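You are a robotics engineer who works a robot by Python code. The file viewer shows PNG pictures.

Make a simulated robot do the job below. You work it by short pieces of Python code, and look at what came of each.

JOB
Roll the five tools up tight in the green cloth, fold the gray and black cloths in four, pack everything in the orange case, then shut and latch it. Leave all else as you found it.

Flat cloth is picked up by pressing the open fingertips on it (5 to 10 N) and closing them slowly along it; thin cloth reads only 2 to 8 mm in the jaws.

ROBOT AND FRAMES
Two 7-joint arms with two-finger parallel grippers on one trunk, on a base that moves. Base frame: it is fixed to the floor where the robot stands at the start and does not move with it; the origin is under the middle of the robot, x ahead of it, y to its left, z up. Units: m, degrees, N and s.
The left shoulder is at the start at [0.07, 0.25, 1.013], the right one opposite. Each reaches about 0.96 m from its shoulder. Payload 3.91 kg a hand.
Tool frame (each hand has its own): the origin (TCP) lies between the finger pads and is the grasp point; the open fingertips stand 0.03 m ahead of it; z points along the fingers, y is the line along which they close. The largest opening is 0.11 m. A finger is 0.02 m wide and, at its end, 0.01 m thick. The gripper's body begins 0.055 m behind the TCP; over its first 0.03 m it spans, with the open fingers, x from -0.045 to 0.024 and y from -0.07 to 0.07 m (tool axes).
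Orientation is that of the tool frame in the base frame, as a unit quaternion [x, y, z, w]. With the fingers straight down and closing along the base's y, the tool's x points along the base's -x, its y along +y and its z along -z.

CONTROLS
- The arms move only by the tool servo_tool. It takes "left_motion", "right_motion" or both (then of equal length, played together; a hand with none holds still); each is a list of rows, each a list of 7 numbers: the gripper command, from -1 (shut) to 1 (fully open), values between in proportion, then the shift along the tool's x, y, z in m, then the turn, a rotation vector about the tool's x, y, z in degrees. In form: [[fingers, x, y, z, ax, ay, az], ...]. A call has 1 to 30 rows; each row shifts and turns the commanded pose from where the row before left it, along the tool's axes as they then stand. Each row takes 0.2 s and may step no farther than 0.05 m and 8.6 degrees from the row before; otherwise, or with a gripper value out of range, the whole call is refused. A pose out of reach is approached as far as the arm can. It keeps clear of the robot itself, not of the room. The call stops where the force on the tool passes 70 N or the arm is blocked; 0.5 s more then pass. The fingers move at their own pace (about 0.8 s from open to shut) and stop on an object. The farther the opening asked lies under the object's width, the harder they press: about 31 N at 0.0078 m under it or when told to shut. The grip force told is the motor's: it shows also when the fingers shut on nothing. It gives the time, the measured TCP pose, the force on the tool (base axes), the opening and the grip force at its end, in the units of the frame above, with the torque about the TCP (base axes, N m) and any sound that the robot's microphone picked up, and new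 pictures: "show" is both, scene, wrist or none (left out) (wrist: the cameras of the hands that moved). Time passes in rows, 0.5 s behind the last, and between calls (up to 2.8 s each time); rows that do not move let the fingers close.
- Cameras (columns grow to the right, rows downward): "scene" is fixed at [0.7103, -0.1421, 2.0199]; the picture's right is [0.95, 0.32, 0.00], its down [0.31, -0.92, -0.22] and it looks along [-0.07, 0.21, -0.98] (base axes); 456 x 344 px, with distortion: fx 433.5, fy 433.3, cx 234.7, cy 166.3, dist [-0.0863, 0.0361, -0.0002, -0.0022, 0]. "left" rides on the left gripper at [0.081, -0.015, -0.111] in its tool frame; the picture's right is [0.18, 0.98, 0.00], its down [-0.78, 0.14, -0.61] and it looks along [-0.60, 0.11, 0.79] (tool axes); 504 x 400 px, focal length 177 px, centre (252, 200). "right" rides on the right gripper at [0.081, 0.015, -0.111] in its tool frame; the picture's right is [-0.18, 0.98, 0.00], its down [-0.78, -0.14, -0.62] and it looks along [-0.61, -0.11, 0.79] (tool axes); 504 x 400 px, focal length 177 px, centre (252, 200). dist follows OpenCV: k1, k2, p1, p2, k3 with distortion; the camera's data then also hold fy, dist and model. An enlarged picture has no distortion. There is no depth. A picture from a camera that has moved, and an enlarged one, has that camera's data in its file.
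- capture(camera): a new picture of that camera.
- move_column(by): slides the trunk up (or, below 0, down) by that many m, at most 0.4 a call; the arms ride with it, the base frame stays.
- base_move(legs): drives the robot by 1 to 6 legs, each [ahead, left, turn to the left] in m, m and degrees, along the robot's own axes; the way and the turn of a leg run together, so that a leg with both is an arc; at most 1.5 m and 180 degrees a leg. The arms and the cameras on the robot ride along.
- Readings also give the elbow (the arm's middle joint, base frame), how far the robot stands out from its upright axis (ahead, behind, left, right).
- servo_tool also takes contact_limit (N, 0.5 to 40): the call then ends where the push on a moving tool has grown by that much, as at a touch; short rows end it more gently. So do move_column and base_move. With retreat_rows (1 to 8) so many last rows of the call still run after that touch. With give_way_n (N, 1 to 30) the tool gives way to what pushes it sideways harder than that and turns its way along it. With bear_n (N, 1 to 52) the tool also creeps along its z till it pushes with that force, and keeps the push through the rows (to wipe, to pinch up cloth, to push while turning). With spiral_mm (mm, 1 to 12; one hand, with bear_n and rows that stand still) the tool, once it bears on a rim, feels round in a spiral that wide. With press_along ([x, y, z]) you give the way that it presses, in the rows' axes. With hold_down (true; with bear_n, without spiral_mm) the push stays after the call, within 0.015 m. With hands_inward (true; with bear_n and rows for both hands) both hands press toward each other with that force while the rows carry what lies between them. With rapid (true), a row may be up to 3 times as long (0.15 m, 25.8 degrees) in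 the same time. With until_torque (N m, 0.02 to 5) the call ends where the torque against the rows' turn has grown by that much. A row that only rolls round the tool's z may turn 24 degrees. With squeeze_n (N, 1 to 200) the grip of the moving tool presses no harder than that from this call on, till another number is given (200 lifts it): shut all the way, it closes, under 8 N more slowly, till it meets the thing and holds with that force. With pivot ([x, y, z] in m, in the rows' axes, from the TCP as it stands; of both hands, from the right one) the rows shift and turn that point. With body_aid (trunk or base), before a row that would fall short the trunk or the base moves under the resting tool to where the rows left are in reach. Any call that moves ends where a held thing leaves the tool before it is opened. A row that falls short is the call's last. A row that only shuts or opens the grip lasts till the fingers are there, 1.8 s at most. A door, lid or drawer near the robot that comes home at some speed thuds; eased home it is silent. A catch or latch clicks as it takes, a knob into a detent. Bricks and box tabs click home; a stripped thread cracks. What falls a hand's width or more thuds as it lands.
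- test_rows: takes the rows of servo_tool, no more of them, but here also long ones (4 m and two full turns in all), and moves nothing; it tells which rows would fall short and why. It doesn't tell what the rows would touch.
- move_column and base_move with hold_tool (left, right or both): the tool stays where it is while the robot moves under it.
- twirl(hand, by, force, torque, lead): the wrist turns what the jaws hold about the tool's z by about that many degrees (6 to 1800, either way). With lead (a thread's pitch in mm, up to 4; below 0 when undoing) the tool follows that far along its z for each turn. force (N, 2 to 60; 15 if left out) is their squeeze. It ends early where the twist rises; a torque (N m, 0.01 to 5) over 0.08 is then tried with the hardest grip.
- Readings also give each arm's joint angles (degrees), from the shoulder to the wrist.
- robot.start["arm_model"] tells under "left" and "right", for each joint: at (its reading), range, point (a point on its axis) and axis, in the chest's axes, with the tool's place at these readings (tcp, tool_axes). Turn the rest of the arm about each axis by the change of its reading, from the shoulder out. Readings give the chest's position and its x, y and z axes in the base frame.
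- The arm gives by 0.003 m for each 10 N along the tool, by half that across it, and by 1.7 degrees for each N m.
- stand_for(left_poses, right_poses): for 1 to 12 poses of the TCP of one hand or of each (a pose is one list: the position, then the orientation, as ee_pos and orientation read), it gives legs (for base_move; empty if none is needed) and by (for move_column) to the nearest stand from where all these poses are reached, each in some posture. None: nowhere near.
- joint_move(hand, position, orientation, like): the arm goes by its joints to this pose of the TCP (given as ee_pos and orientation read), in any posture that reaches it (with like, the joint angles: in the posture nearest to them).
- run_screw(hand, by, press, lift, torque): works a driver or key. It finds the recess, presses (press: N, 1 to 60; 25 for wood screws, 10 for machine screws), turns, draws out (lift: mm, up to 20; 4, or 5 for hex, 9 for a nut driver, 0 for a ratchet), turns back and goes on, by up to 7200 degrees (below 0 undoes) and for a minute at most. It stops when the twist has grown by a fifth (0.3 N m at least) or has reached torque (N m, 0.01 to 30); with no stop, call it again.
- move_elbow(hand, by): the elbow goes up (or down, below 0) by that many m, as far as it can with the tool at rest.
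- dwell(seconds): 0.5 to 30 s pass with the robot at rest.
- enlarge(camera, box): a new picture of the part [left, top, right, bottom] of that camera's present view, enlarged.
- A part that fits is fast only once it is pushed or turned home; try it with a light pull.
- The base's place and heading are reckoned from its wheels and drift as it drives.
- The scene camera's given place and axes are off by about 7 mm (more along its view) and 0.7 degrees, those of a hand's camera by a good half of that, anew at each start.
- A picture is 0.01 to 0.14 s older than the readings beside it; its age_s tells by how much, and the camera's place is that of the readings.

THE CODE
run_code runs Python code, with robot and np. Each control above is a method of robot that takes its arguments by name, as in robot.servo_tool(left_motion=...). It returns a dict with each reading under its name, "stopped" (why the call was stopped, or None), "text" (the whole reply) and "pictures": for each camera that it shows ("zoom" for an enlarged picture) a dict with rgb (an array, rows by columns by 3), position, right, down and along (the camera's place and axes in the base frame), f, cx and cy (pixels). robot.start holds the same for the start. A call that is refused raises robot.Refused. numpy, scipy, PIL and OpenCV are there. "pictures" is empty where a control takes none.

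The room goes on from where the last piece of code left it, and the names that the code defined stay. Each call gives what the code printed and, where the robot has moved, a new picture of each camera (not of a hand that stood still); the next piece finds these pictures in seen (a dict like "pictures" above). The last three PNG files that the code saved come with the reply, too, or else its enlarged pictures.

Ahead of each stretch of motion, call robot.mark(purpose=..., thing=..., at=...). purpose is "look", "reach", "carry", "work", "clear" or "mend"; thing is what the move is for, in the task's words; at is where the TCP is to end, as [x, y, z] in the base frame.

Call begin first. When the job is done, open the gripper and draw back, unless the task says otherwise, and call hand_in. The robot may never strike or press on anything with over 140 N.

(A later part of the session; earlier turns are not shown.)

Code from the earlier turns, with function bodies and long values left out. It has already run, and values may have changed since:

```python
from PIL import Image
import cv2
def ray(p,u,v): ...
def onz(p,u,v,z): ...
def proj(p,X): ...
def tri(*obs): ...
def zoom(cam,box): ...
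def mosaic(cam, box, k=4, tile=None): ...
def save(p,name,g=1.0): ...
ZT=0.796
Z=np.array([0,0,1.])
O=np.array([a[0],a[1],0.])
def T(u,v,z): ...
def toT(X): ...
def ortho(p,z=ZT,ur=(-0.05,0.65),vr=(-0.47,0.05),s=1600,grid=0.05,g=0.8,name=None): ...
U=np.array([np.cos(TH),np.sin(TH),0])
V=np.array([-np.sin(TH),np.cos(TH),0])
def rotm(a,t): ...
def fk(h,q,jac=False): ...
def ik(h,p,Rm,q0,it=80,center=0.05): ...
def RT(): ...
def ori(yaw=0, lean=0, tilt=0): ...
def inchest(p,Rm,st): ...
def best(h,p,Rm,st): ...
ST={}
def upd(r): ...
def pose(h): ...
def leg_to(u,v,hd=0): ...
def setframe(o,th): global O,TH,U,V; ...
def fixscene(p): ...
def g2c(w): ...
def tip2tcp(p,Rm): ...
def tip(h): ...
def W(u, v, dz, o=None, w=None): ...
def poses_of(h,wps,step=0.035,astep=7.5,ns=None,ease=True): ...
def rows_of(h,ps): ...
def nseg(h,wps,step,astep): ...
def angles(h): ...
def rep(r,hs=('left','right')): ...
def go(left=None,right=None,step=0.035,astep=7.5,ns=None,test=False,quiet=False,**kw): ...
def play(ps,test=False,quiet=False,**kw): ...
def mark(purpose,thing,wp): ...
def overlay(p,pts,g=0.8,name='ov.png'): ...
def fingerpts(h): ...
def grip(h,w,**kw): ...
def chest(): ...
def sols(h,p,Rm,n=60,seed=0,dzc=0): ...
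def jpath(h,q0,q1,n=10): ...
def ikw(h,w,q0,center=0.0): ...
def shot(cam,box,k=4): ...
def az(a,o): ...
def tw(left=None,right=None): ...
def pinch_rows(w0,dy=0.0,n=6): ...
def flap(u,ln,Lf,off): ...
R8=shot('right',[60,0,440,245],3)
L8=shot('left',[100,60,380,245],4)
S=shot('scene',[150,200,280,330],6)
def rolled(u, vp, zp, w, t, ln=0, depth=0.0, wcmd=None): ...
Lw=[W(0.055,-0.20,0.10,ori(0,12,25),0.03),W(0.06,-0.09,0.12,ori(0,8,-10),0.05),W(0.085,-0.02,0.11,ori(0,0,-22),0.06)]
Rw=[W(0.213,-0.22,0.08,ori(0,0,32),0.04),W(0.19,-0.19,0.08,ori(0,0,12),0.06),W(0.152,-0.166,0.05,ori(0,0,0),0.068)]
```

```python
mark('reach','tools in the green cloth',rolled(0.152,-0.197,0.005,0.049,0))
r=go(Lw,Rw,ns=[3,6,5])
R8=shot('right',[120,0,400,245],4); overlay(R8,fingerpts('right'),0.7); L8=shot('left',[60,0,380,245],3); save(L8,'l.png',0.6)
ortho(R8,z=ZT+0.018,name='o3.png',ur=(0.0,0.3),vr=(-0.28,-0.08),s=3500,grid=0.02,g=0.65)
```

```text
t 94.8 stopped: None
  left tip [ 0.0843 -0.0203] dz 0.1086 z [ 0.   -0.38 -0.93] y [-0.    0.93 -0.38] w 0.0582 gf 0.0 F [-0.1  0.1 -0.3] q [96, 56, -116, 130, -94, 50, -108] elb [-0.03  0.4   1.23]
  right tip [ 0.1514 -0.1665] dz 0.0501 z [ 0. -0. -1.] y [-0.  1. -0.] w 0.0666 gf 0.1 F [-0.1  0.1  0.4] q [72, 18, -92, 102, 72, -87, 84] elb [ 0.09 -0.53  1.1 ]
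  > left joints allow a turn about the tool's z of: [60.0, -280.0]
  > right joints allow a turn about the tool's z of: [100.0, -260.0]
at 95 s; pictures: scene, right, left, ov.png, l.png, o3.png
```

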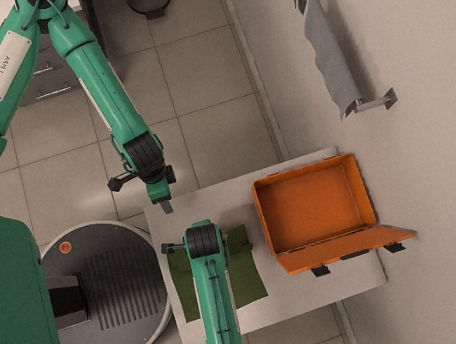

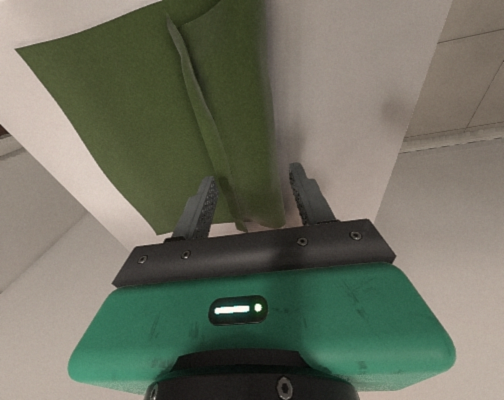

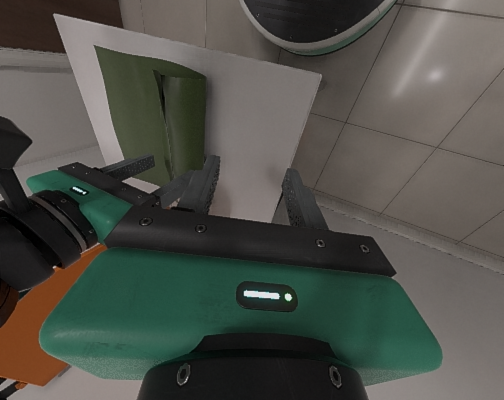

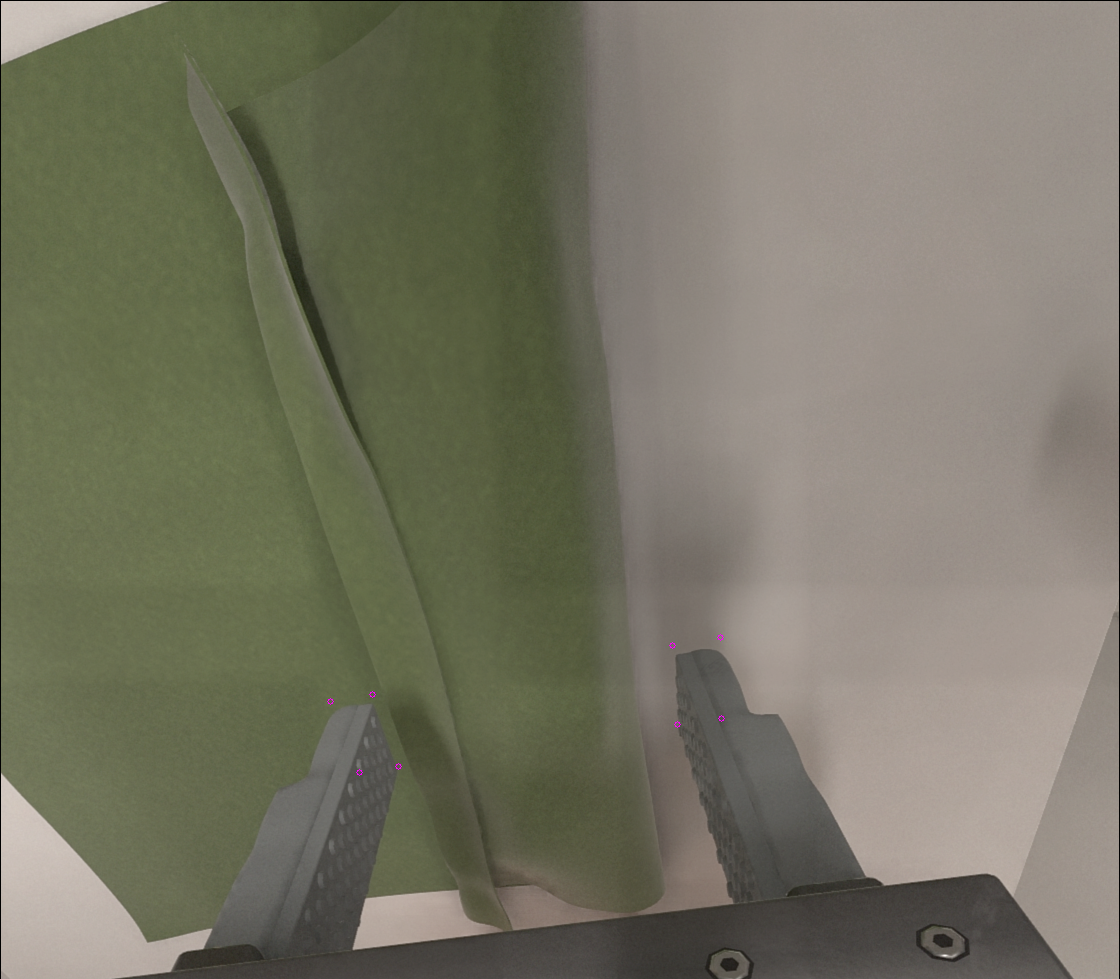

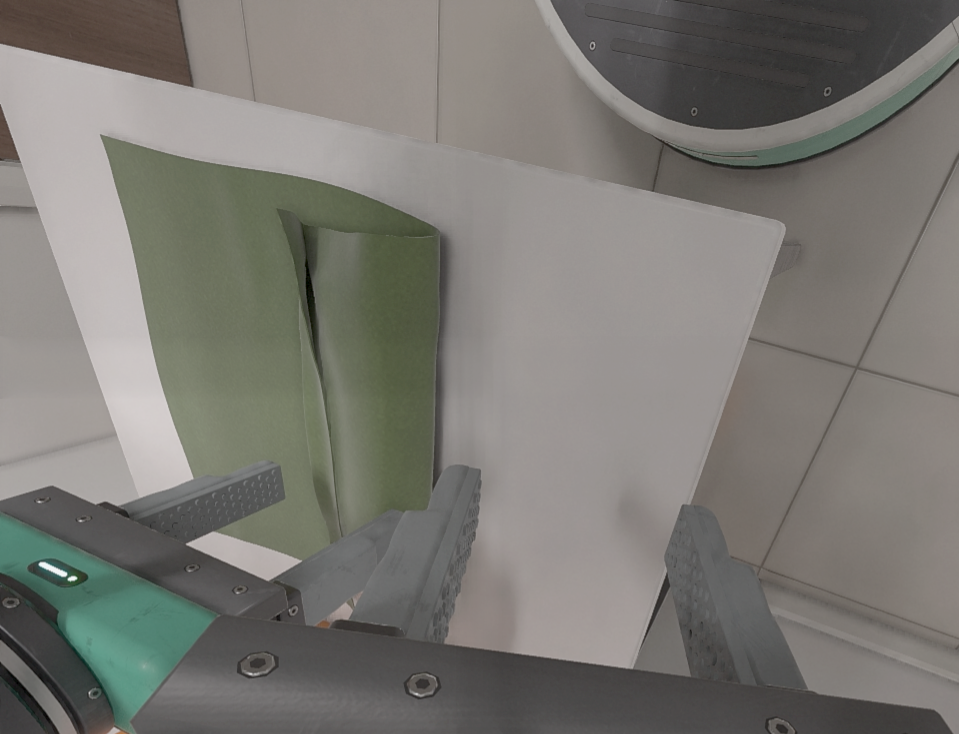

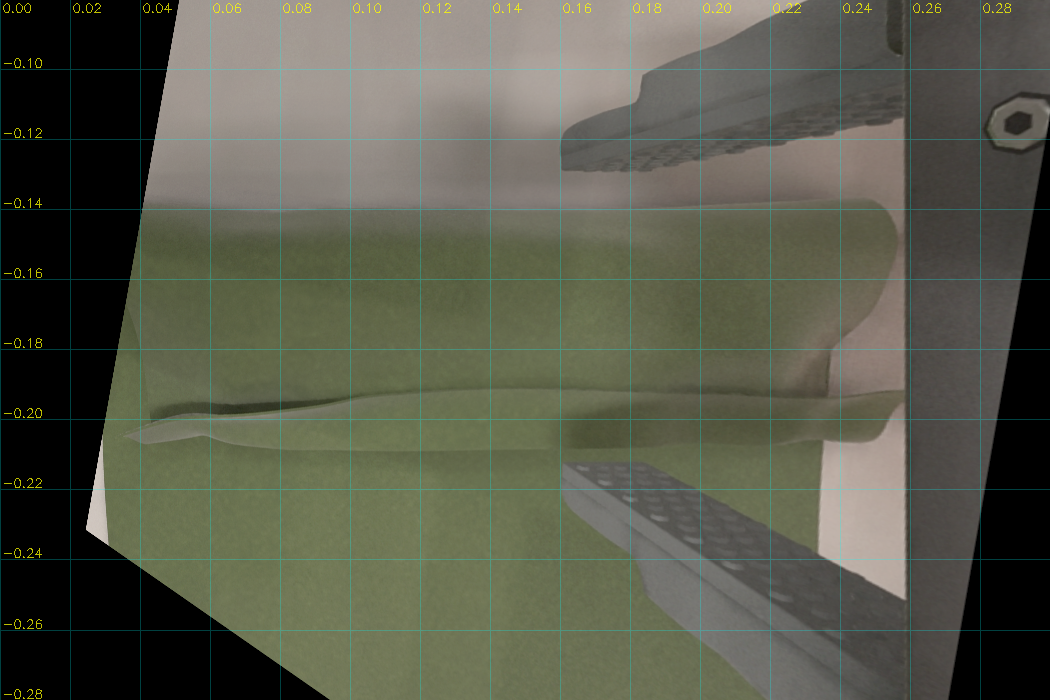

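```python
r=go(right=[W(0.152,-0.167,0.03,ori(),0.068)],step=0.012,quiet=True)
r=go(right=[W(0.152,-0.167,0.0055,ori(),0.068)],step=0.004,contact_limit=4)
R8=shot('right',[120,0,400,245],4); overlay(R8,fingerpts('right'),0.7); L8=shot('left',[100,40,260,220],6); save(L8,'l.png',0.6)
```

```text
t 98.0 stopped: stopped in row 5 (right hand): the force on the tool changed by as much as was asked; the commanded pose now lies on the row's line, as far along as the tool got
  right tip [ 0.1525 -0.1675] dz 0.0204 z [-0.01 -0.   -1.  ] y [-0.  1. -0.] w 0.0666 gf 0.1 F [0.1 0.2 1.2] q [70, 18, -94, 100, 70, -84, 83] elb [ 0.09 -0.53  1.08]
  > right joints allow a turn about the tool's z of: [110.0, -260.0]
  > stopped in row 5 (right hand): the force on the tool changed by as much as was asked; the commanded pose now lies on the row's line, as far along as the tool got
at 98 s; pictures: scene, right, ov.png, l.png
```

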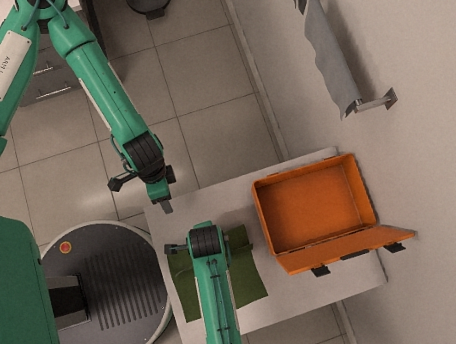

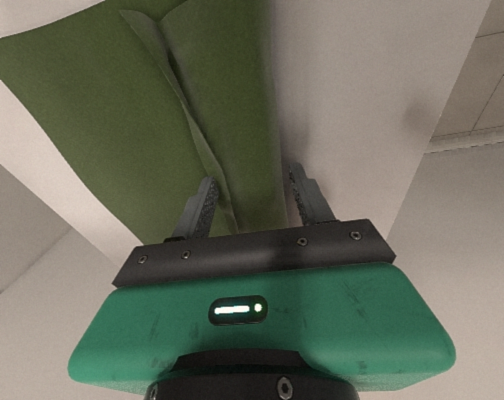

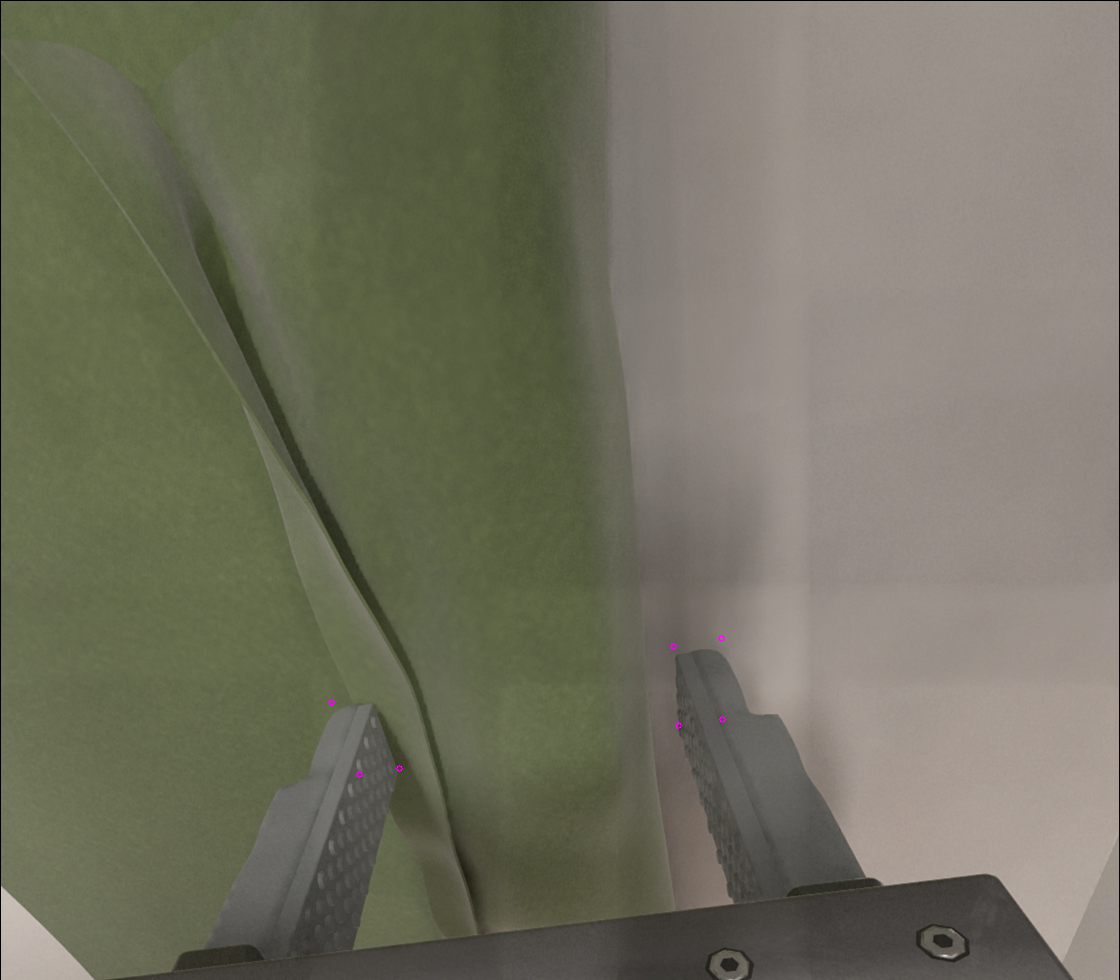

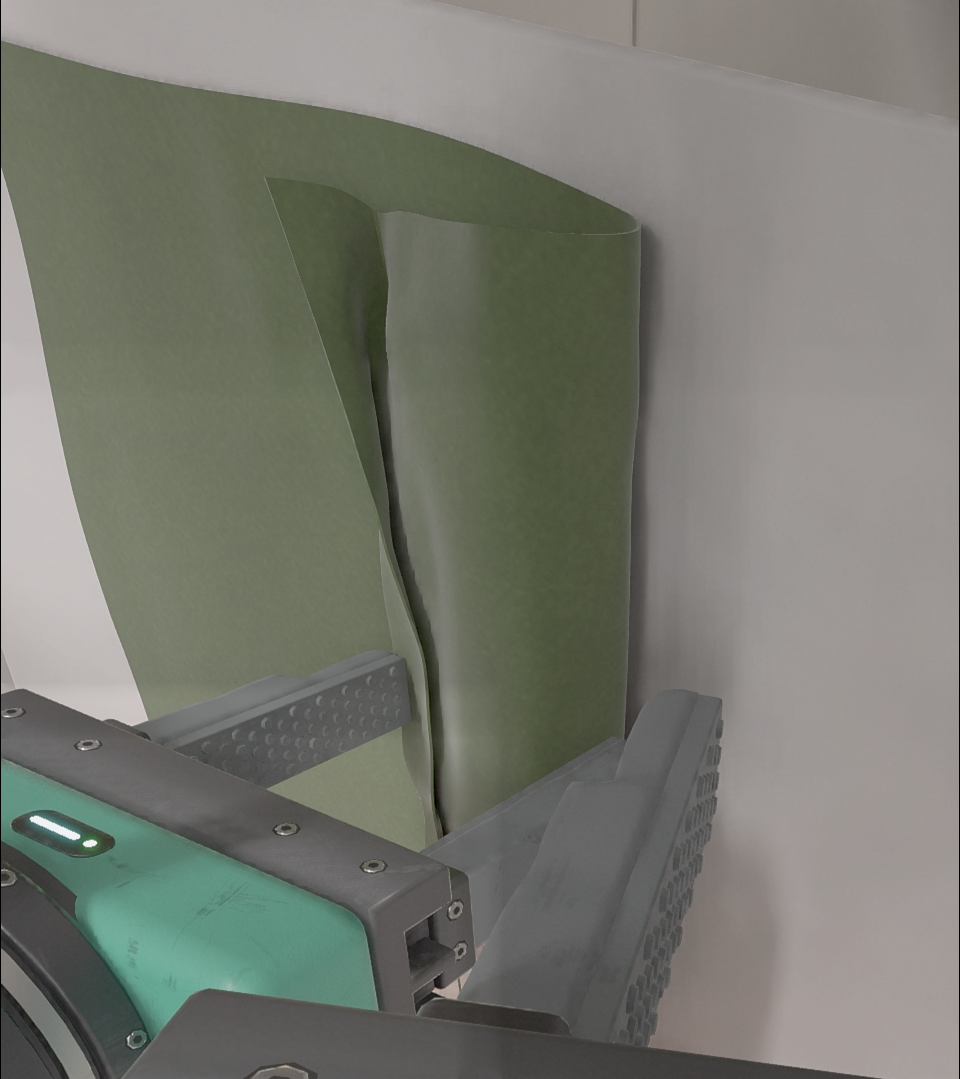

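```python
r=go(right=[W(0.152,-0.1695,0.0205,ori(),0.072),W(0.152,-0.1695,0.0055,ori(),0.072)],step=0.004,contact_limit=4)
R8=shot('right',[120,0,400,245],4); overlay(R8,fingerpts('right'),0.7); L8=shot('left',[100,40,260,220],6); save(L8,'l.png',0.6)
```

```text
t 99.8 stopped: None
  right tip [ 0.1522 -0.1692] dz 0.0046 z [ 0.01  0.   -1.  ] y [0.01 1.   0.  ] w 0.0717 gf 0.1 F [-0.1  0.2  0.3] q [69, 18, -94, 100, 68, -83, 83] elb [ 0.08 -0.53  1.07]
  > right joints allow a turn about the tool's z of: [110.0, -260.0]
at 100 s; pictures: scene, right, ov.png, l.png
```

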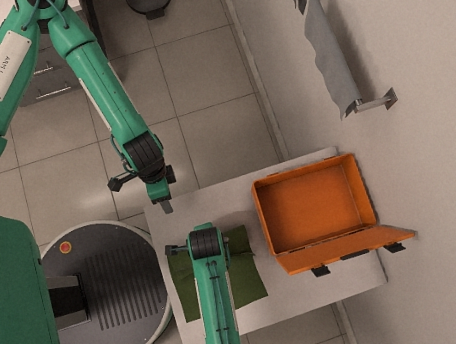

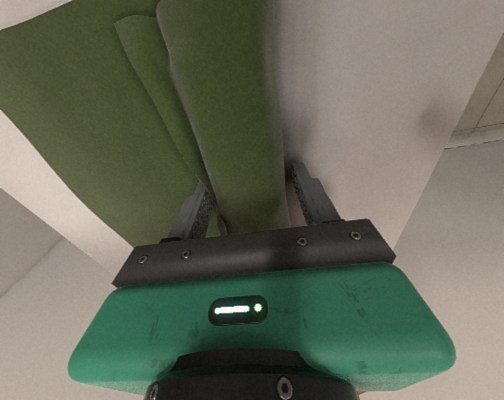

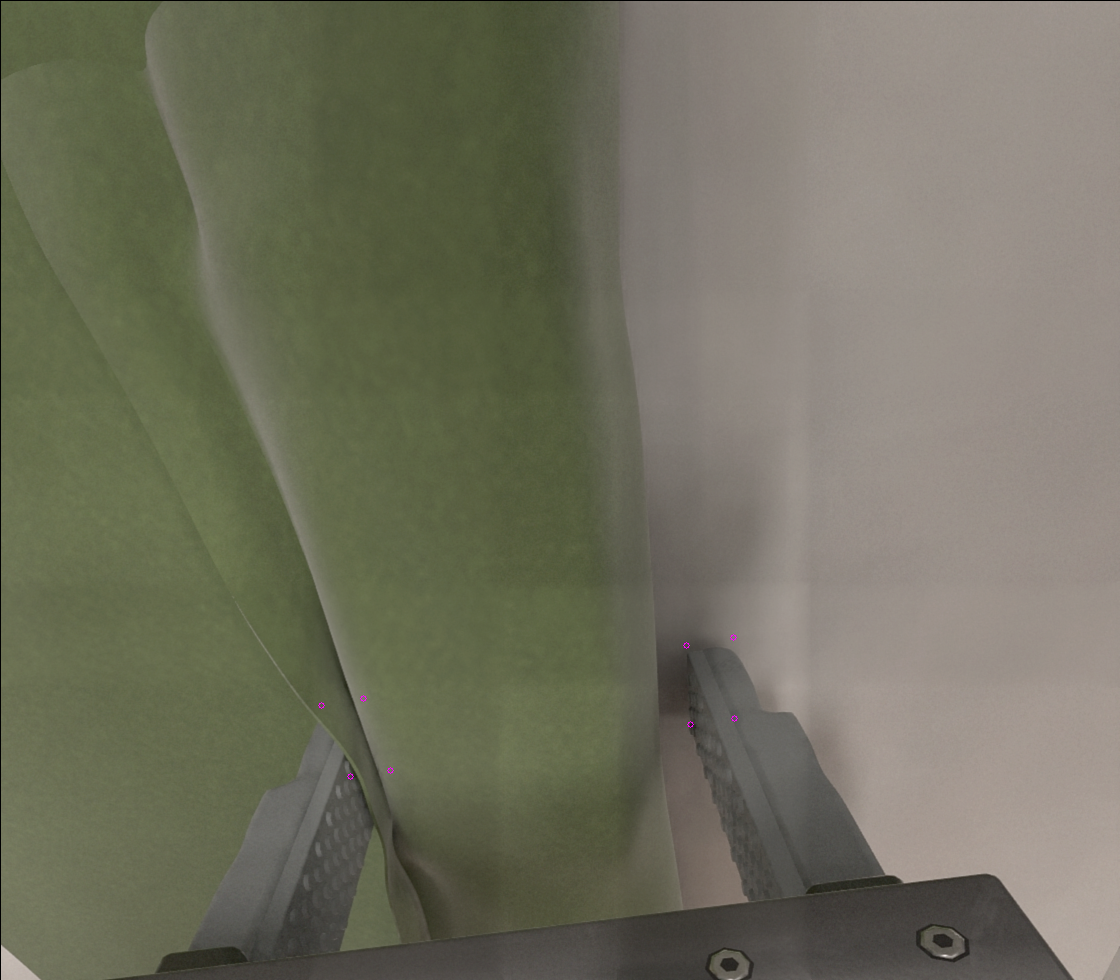

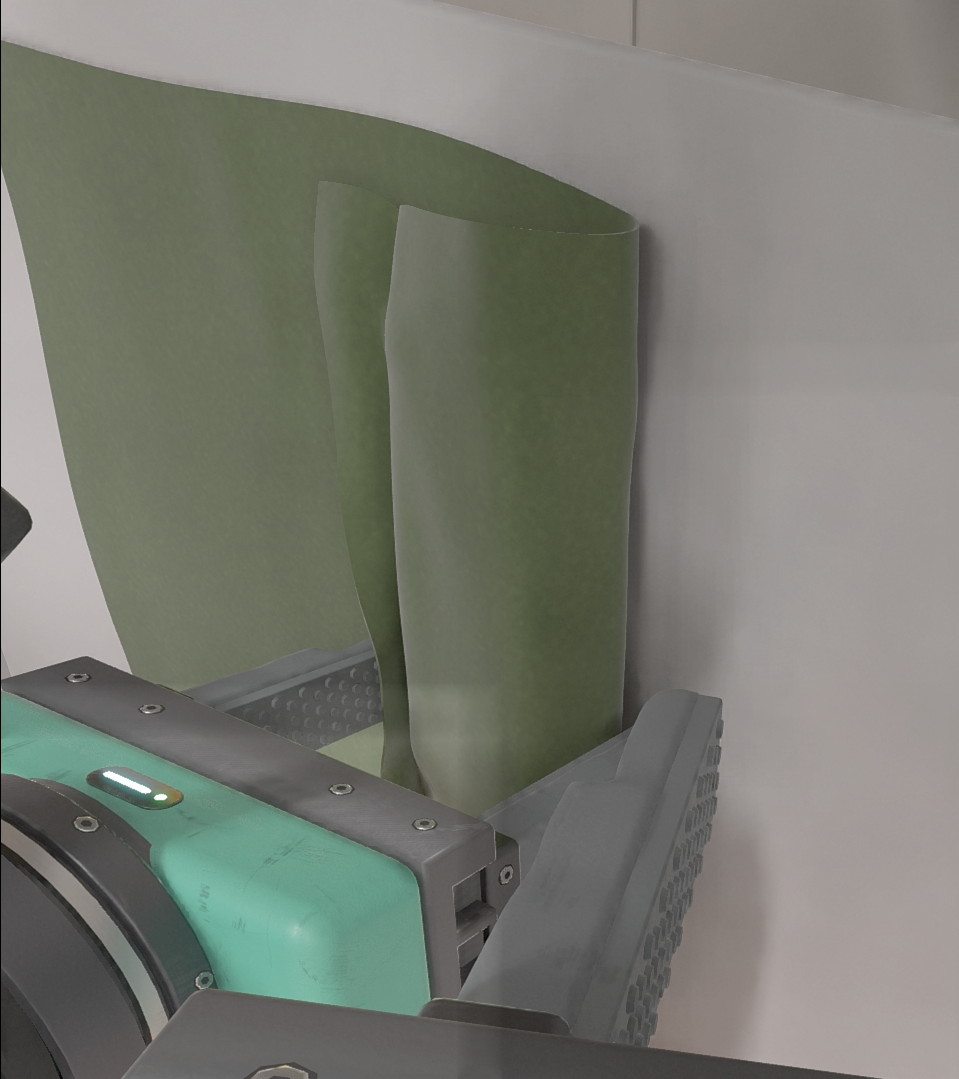

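```python
r=go(right=[W(0.152,-0.1735,0.005,ori(),0.058)],ns=[2],quiet=True)
r=grip('right',0.0,squeeze_n=12)
w=ST['right_gripper_width']; t0=tip('right'); vp=t0[1]-w/2; print(w,vp)
if 0.042<w<0.06:
    Rw=[rolled(0.152,vp,z,w,t) for t,z in[(6,0.0058),(20,0.008),(35,0.0105),(50,0.012),(60,0.013),(67,0.0145)]]
    mark('work','tools in the green cloth',Rw[-1])
    r=go(right=Rw,astep=5)
    R8=shot('right',[120,0,400,245],4); overlay(R8,fingerpts('right'),0.7); L8=shot('left',[100,40,260,220],6); save(L8,'l.png',0.6)
    S=shot('scene',[150,200,280,330],6); ortho(S,z=ZT+0.03,name='o3.png',ur=(0.0,0.3),vr=(-0.38,-0.12),s=3000,grid=0.02,g=0.65)
```

```text
t 102.6 stopped: None
  right tip [ 0.1518 -0.1734] dz 0.0054 z [ 0. -0. -1.] y [-0.  1. -0.] w 0.0465 gf 10.9 F [-0.4  0.1  0. ] q [69, 19, -94, 100, 68, -83, 83] elb [ 0.08 -0.54  1.07]
  > right joints allow a turn about the tool's z of: [110.0, -260.0]
0.0465 -0.19665
t 106.8 stopped: None
  right tip [ 0.1525 -0.1883] dz 0.0355 z [-0.    0.92 -0.39] y [0.   0.39 0.92] w 0.0465 gf 9.8 F [-0.   0.1 -1.2] q [38, 42, -67, 102, 113, -38, 19] elb [-0.08 -0.68  0.97]
  > right joints allow a turn about the tool's z of: [190.0, -190.0]
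at 107 s; pictures: scene, right, ov.png, l.png, o3.png
```

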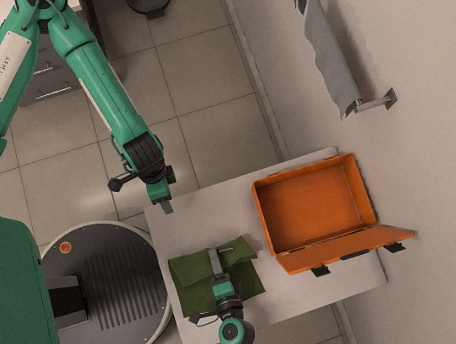

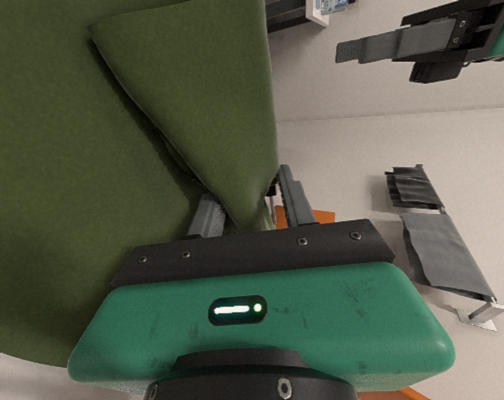

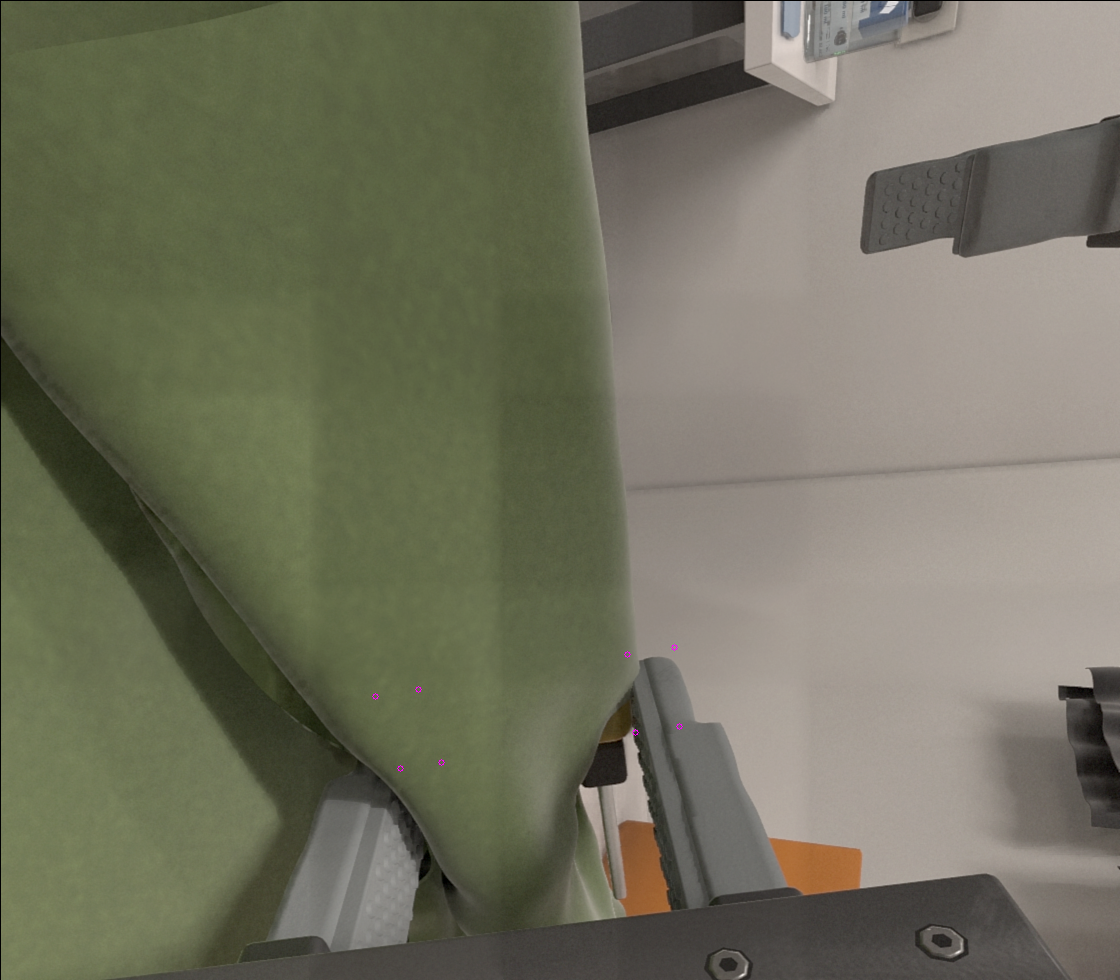

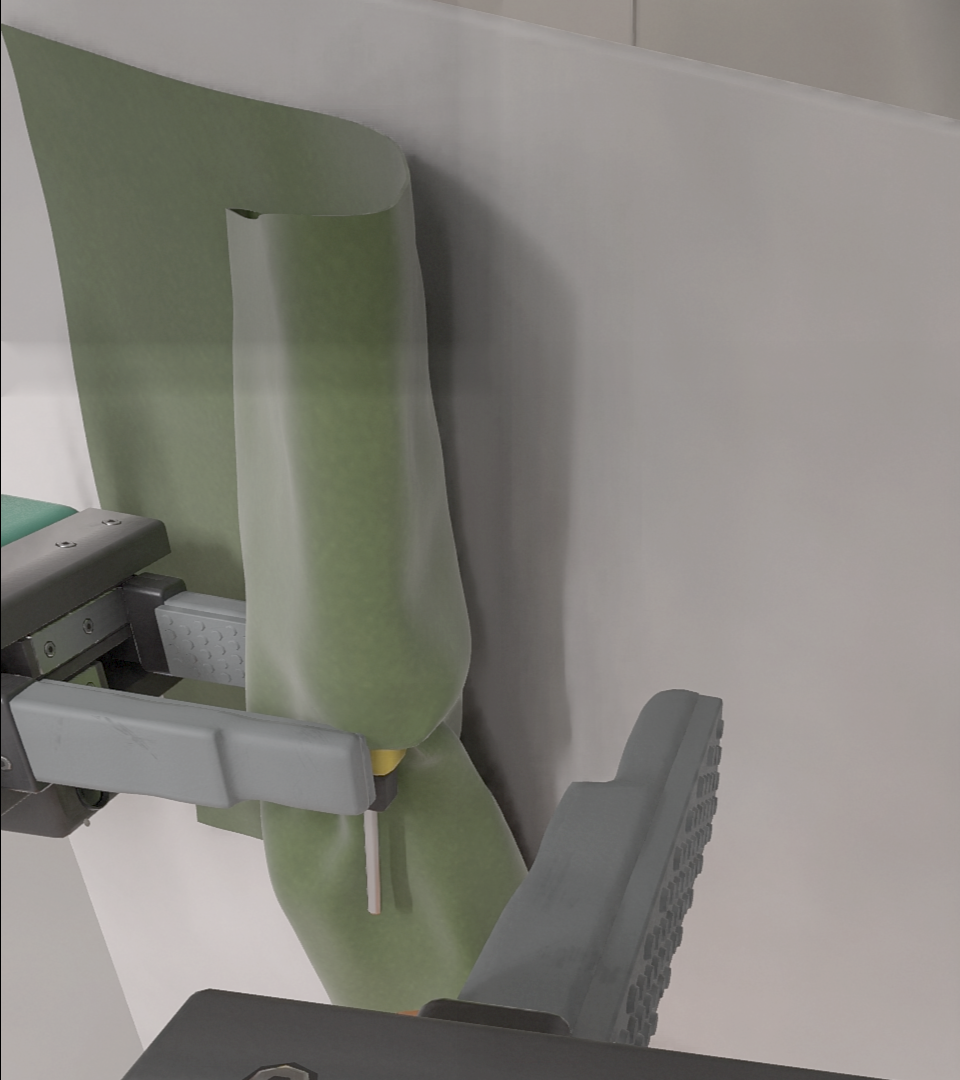

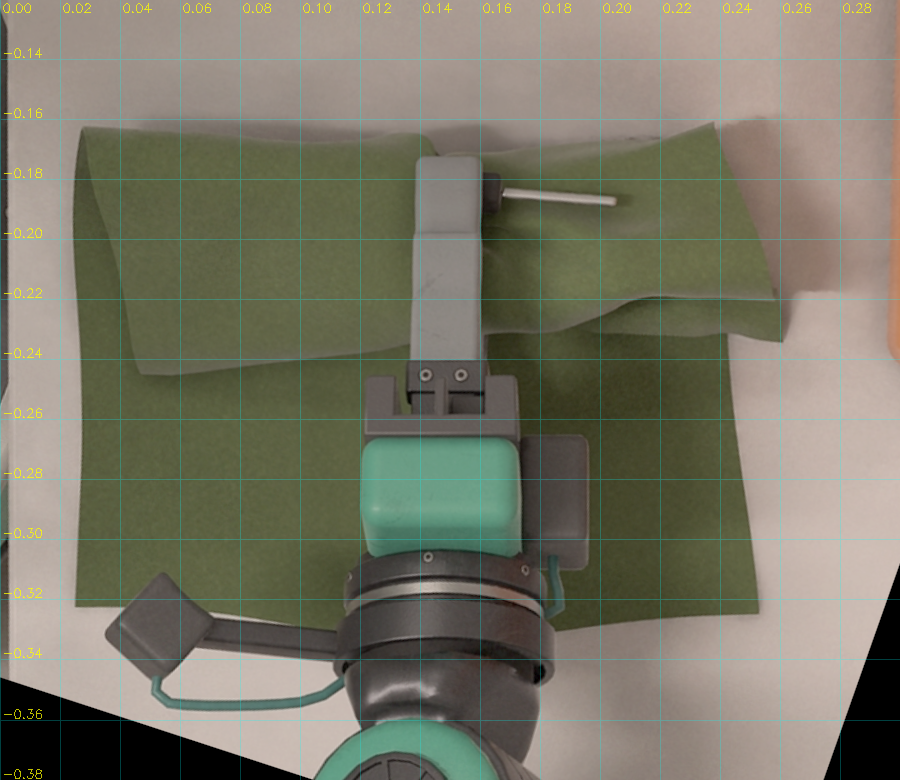

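```python
L8=shot('left',[130,120,214,200],6); save(cv2.resize(L8['rgb'],None,fx=2,fy=2,interpolation=cv2.INTER_CUBIC),'l.png',0.6)
R8=shot('right',[200,150,300,240],6); save(cv2.resize(R8['rgb'],None,fx=2,fy=2,interpolation=cv2.INTER_CUBIC),'r.png',0.6)
R9=shot('right',[40,0,330,245],4); save(R9,'r2.png',0.6)
```

```text
at 107 s; pictures: l.png, r.png, r2.png
```

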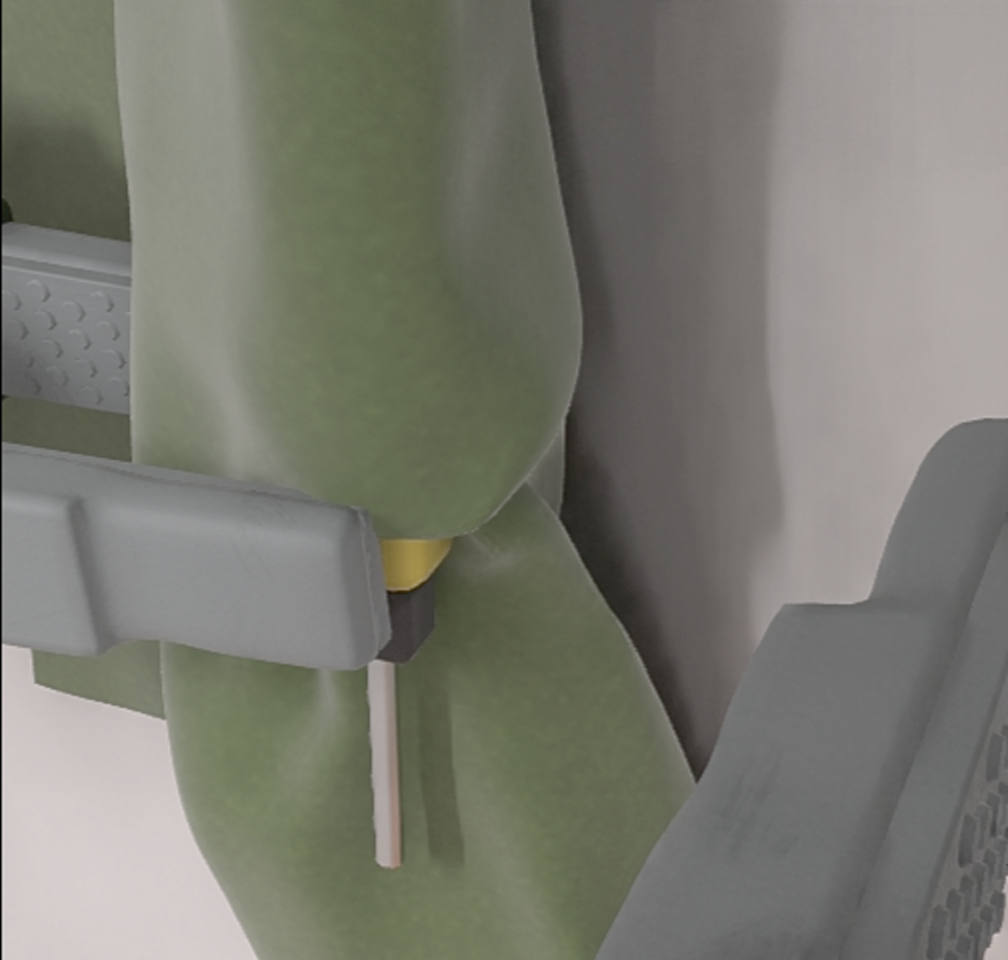

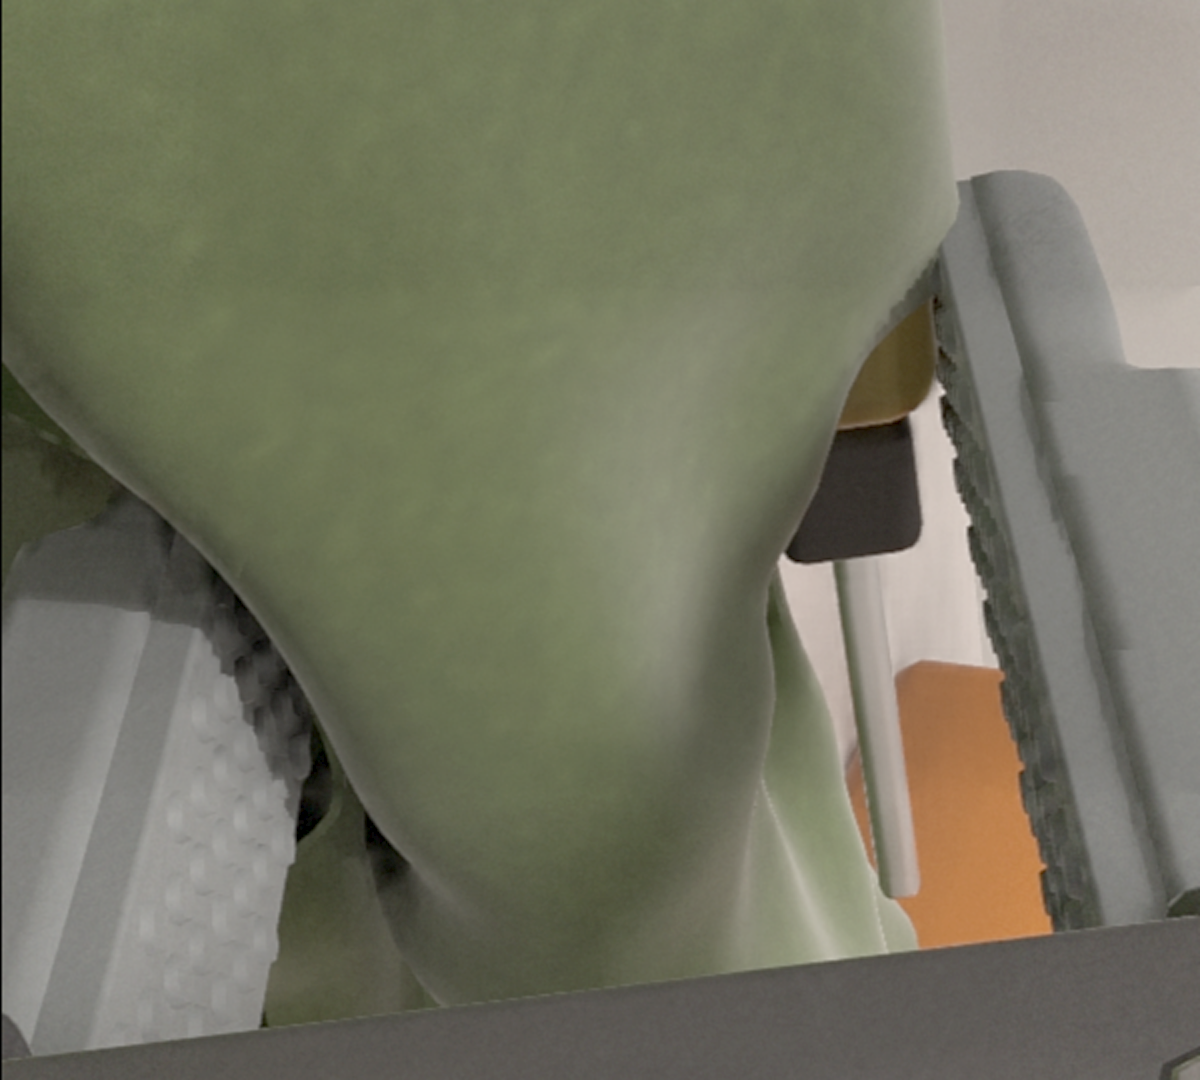

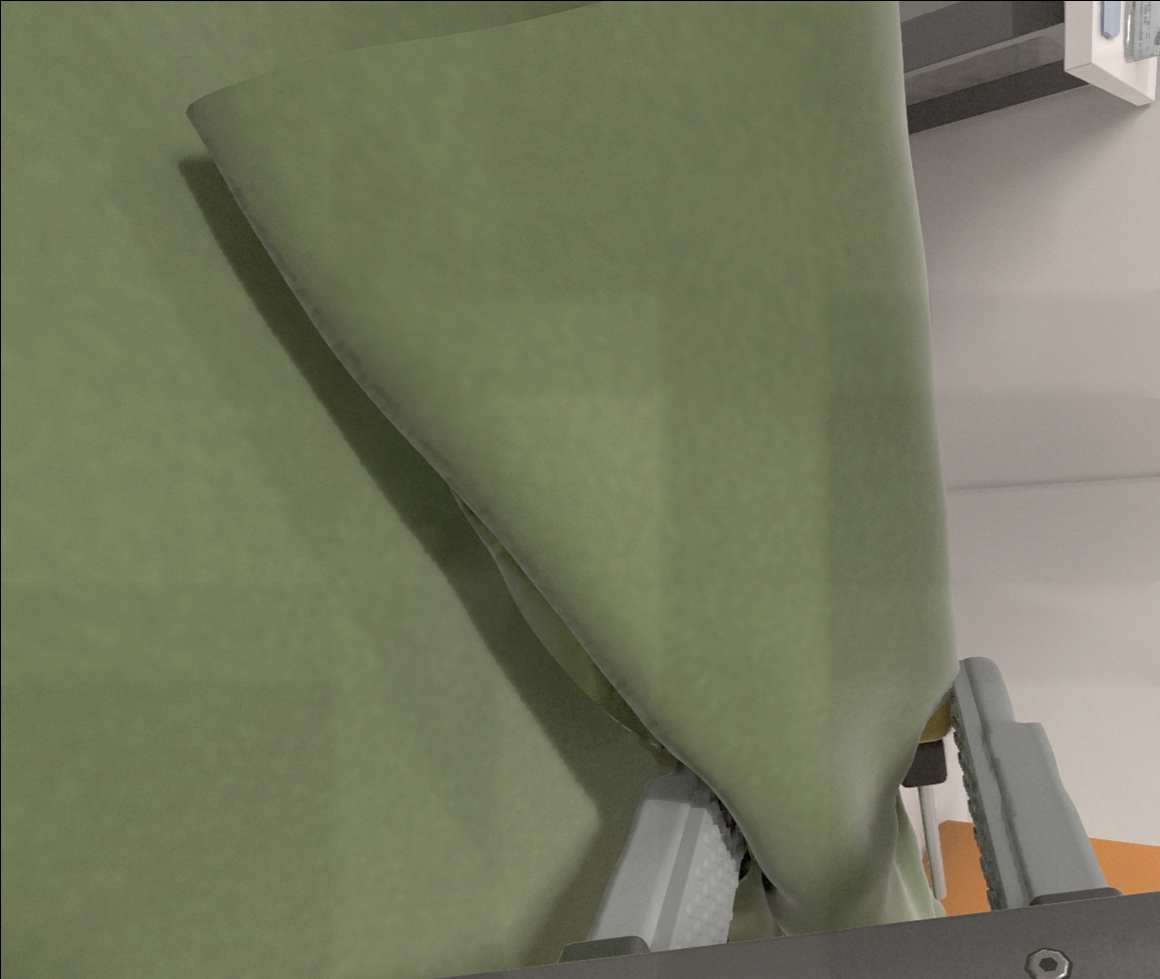

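```python
for ln in (40,35,28):
    oL=ori(0,ln,0)
    print(ln); tw([W(0.03,-0.08,0.10,ori(0,ln/2,-12),0.09),W(-0.015,-0.17,0.05,oL,0.1),W(-0.015,-0.205,0.015,oL,0.1)])
```

```text
40
left hand would fall short: row 2, 3 (row 2: the arm would meet the robot's body; short by 0.009 m and 2.0 degrees; another posture of the arm reaches the last pose; with body_aid the robot looks for a place from which the rows are in reach)
35
every row is in reach
28
every row is in reach
at 107 s; pictures: scene
```

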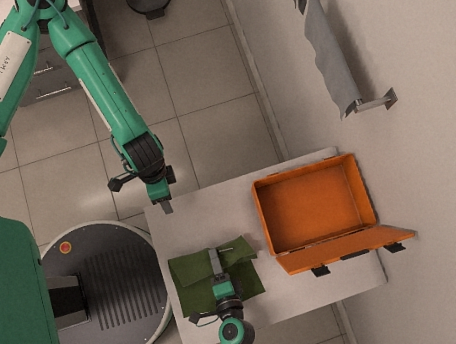

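```python
oL=ori(0,35,0)
Lw=[W(0.03,-0.08,0.10,ori(0,17,-12),0.08),W(-0.015,-0.17,0.05,oL,0.09),W(-0.015,-0.197,0.018,oL,0.09)]
mark('look','tools in the green cloth',Lw[-1])
r=go(left=Lw,step=[0.035,0.035,0.02])
L8=shot('left',[170,90,340,235],6); save(L8,'l.png',0.5)
```

```text
t 109.7 stopped: None
  left tip [-0.0154 -0.1977] dz 0.0185 z [ 0.57  0.01 -0.82] y [-0.    1.    0.01] w 0.0903 gf 0.0 F [-0.2  0.  -0.4] q [77, -3, -125, 128, -144, 101, -38] elb [0.11 0.04 1.11]
  > left joints allow a turn about the tool's z of: [100.0, -230.0]
at 110 s; pictures: scene, left, l.png
```

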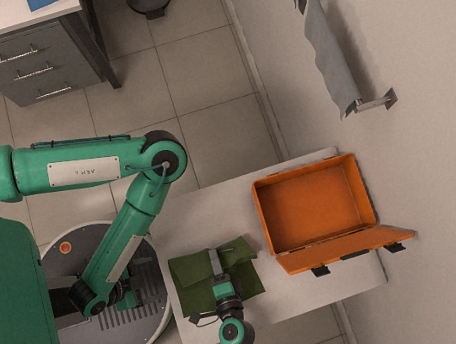

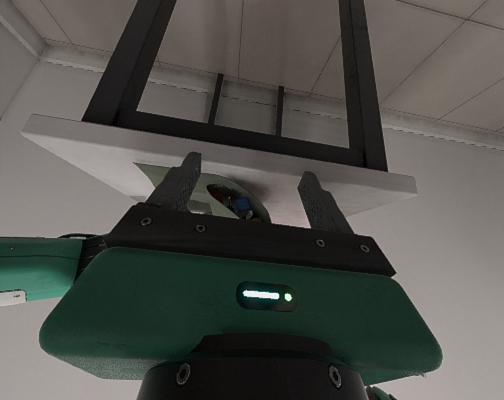

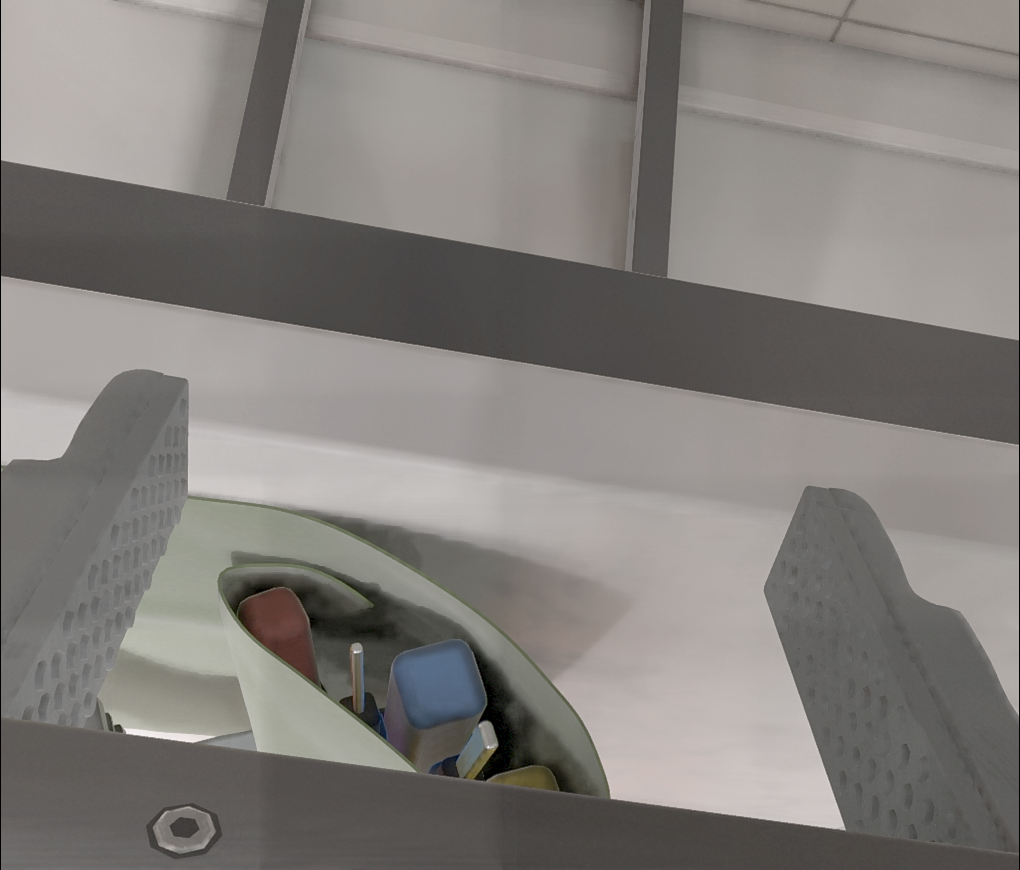

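```python
def section(p,u,vr=(-0.30,-0.12),zr=(-0.01,0.09),s=6000,grid=0.01,g=0.5,name='sec.png'):
    vs=np.arange(vr[1],vr[0],-1/s); zs=np.arange(zr[1],zr[0],-1/s); vv,zz=np.meshgrid(vs,zs)
    X=O+u*U+vv[...,None]*V+(ZT+zz)[...,None]*Z
    m=proj(p,X.reshape(-1,3)).reshape(*vv.shape,2).astype(np.float32)
    im=(255*(cv2.remap(p['rgb'],m[...,0],m[...,1],cv2.INTER_CUBIC)/255.)**g).astype(np.uint8); ov=im.copy()
    for v in np.arange(np.ceil(vr[0]/grid)*grid,vr[1],grid):
        x=int((vr[1]-v)*s); cv2.line(ov,(x,0),(x,im.shape[0]),(0,255,255),1); cv2.putText(im,'%.2f'%v,(x+2,12),0,0.42,(255,255,0),1)
    for z in np.arange(np.ceil(zr[0]/grid)*grid,zr[1],grid):
        y=int((zr[1]-z)*s); cv2.line(ov,(0,y),(im.shape[1],y),(0,255,255),1); cv2.putText(im,'%.2f'%z,(2,y-2),0,0.42,(255,255,0),1)
    Image.fromarray(cv2.addWeighted(im,0.75,ov,0.25,0)).save(name)
section(L8,0.055)
S=shot('scene',[150,200,280,330],6); save(S,'s.png',0.6)
```

```text
at 110 s; pictures: sec.png, s.png
```

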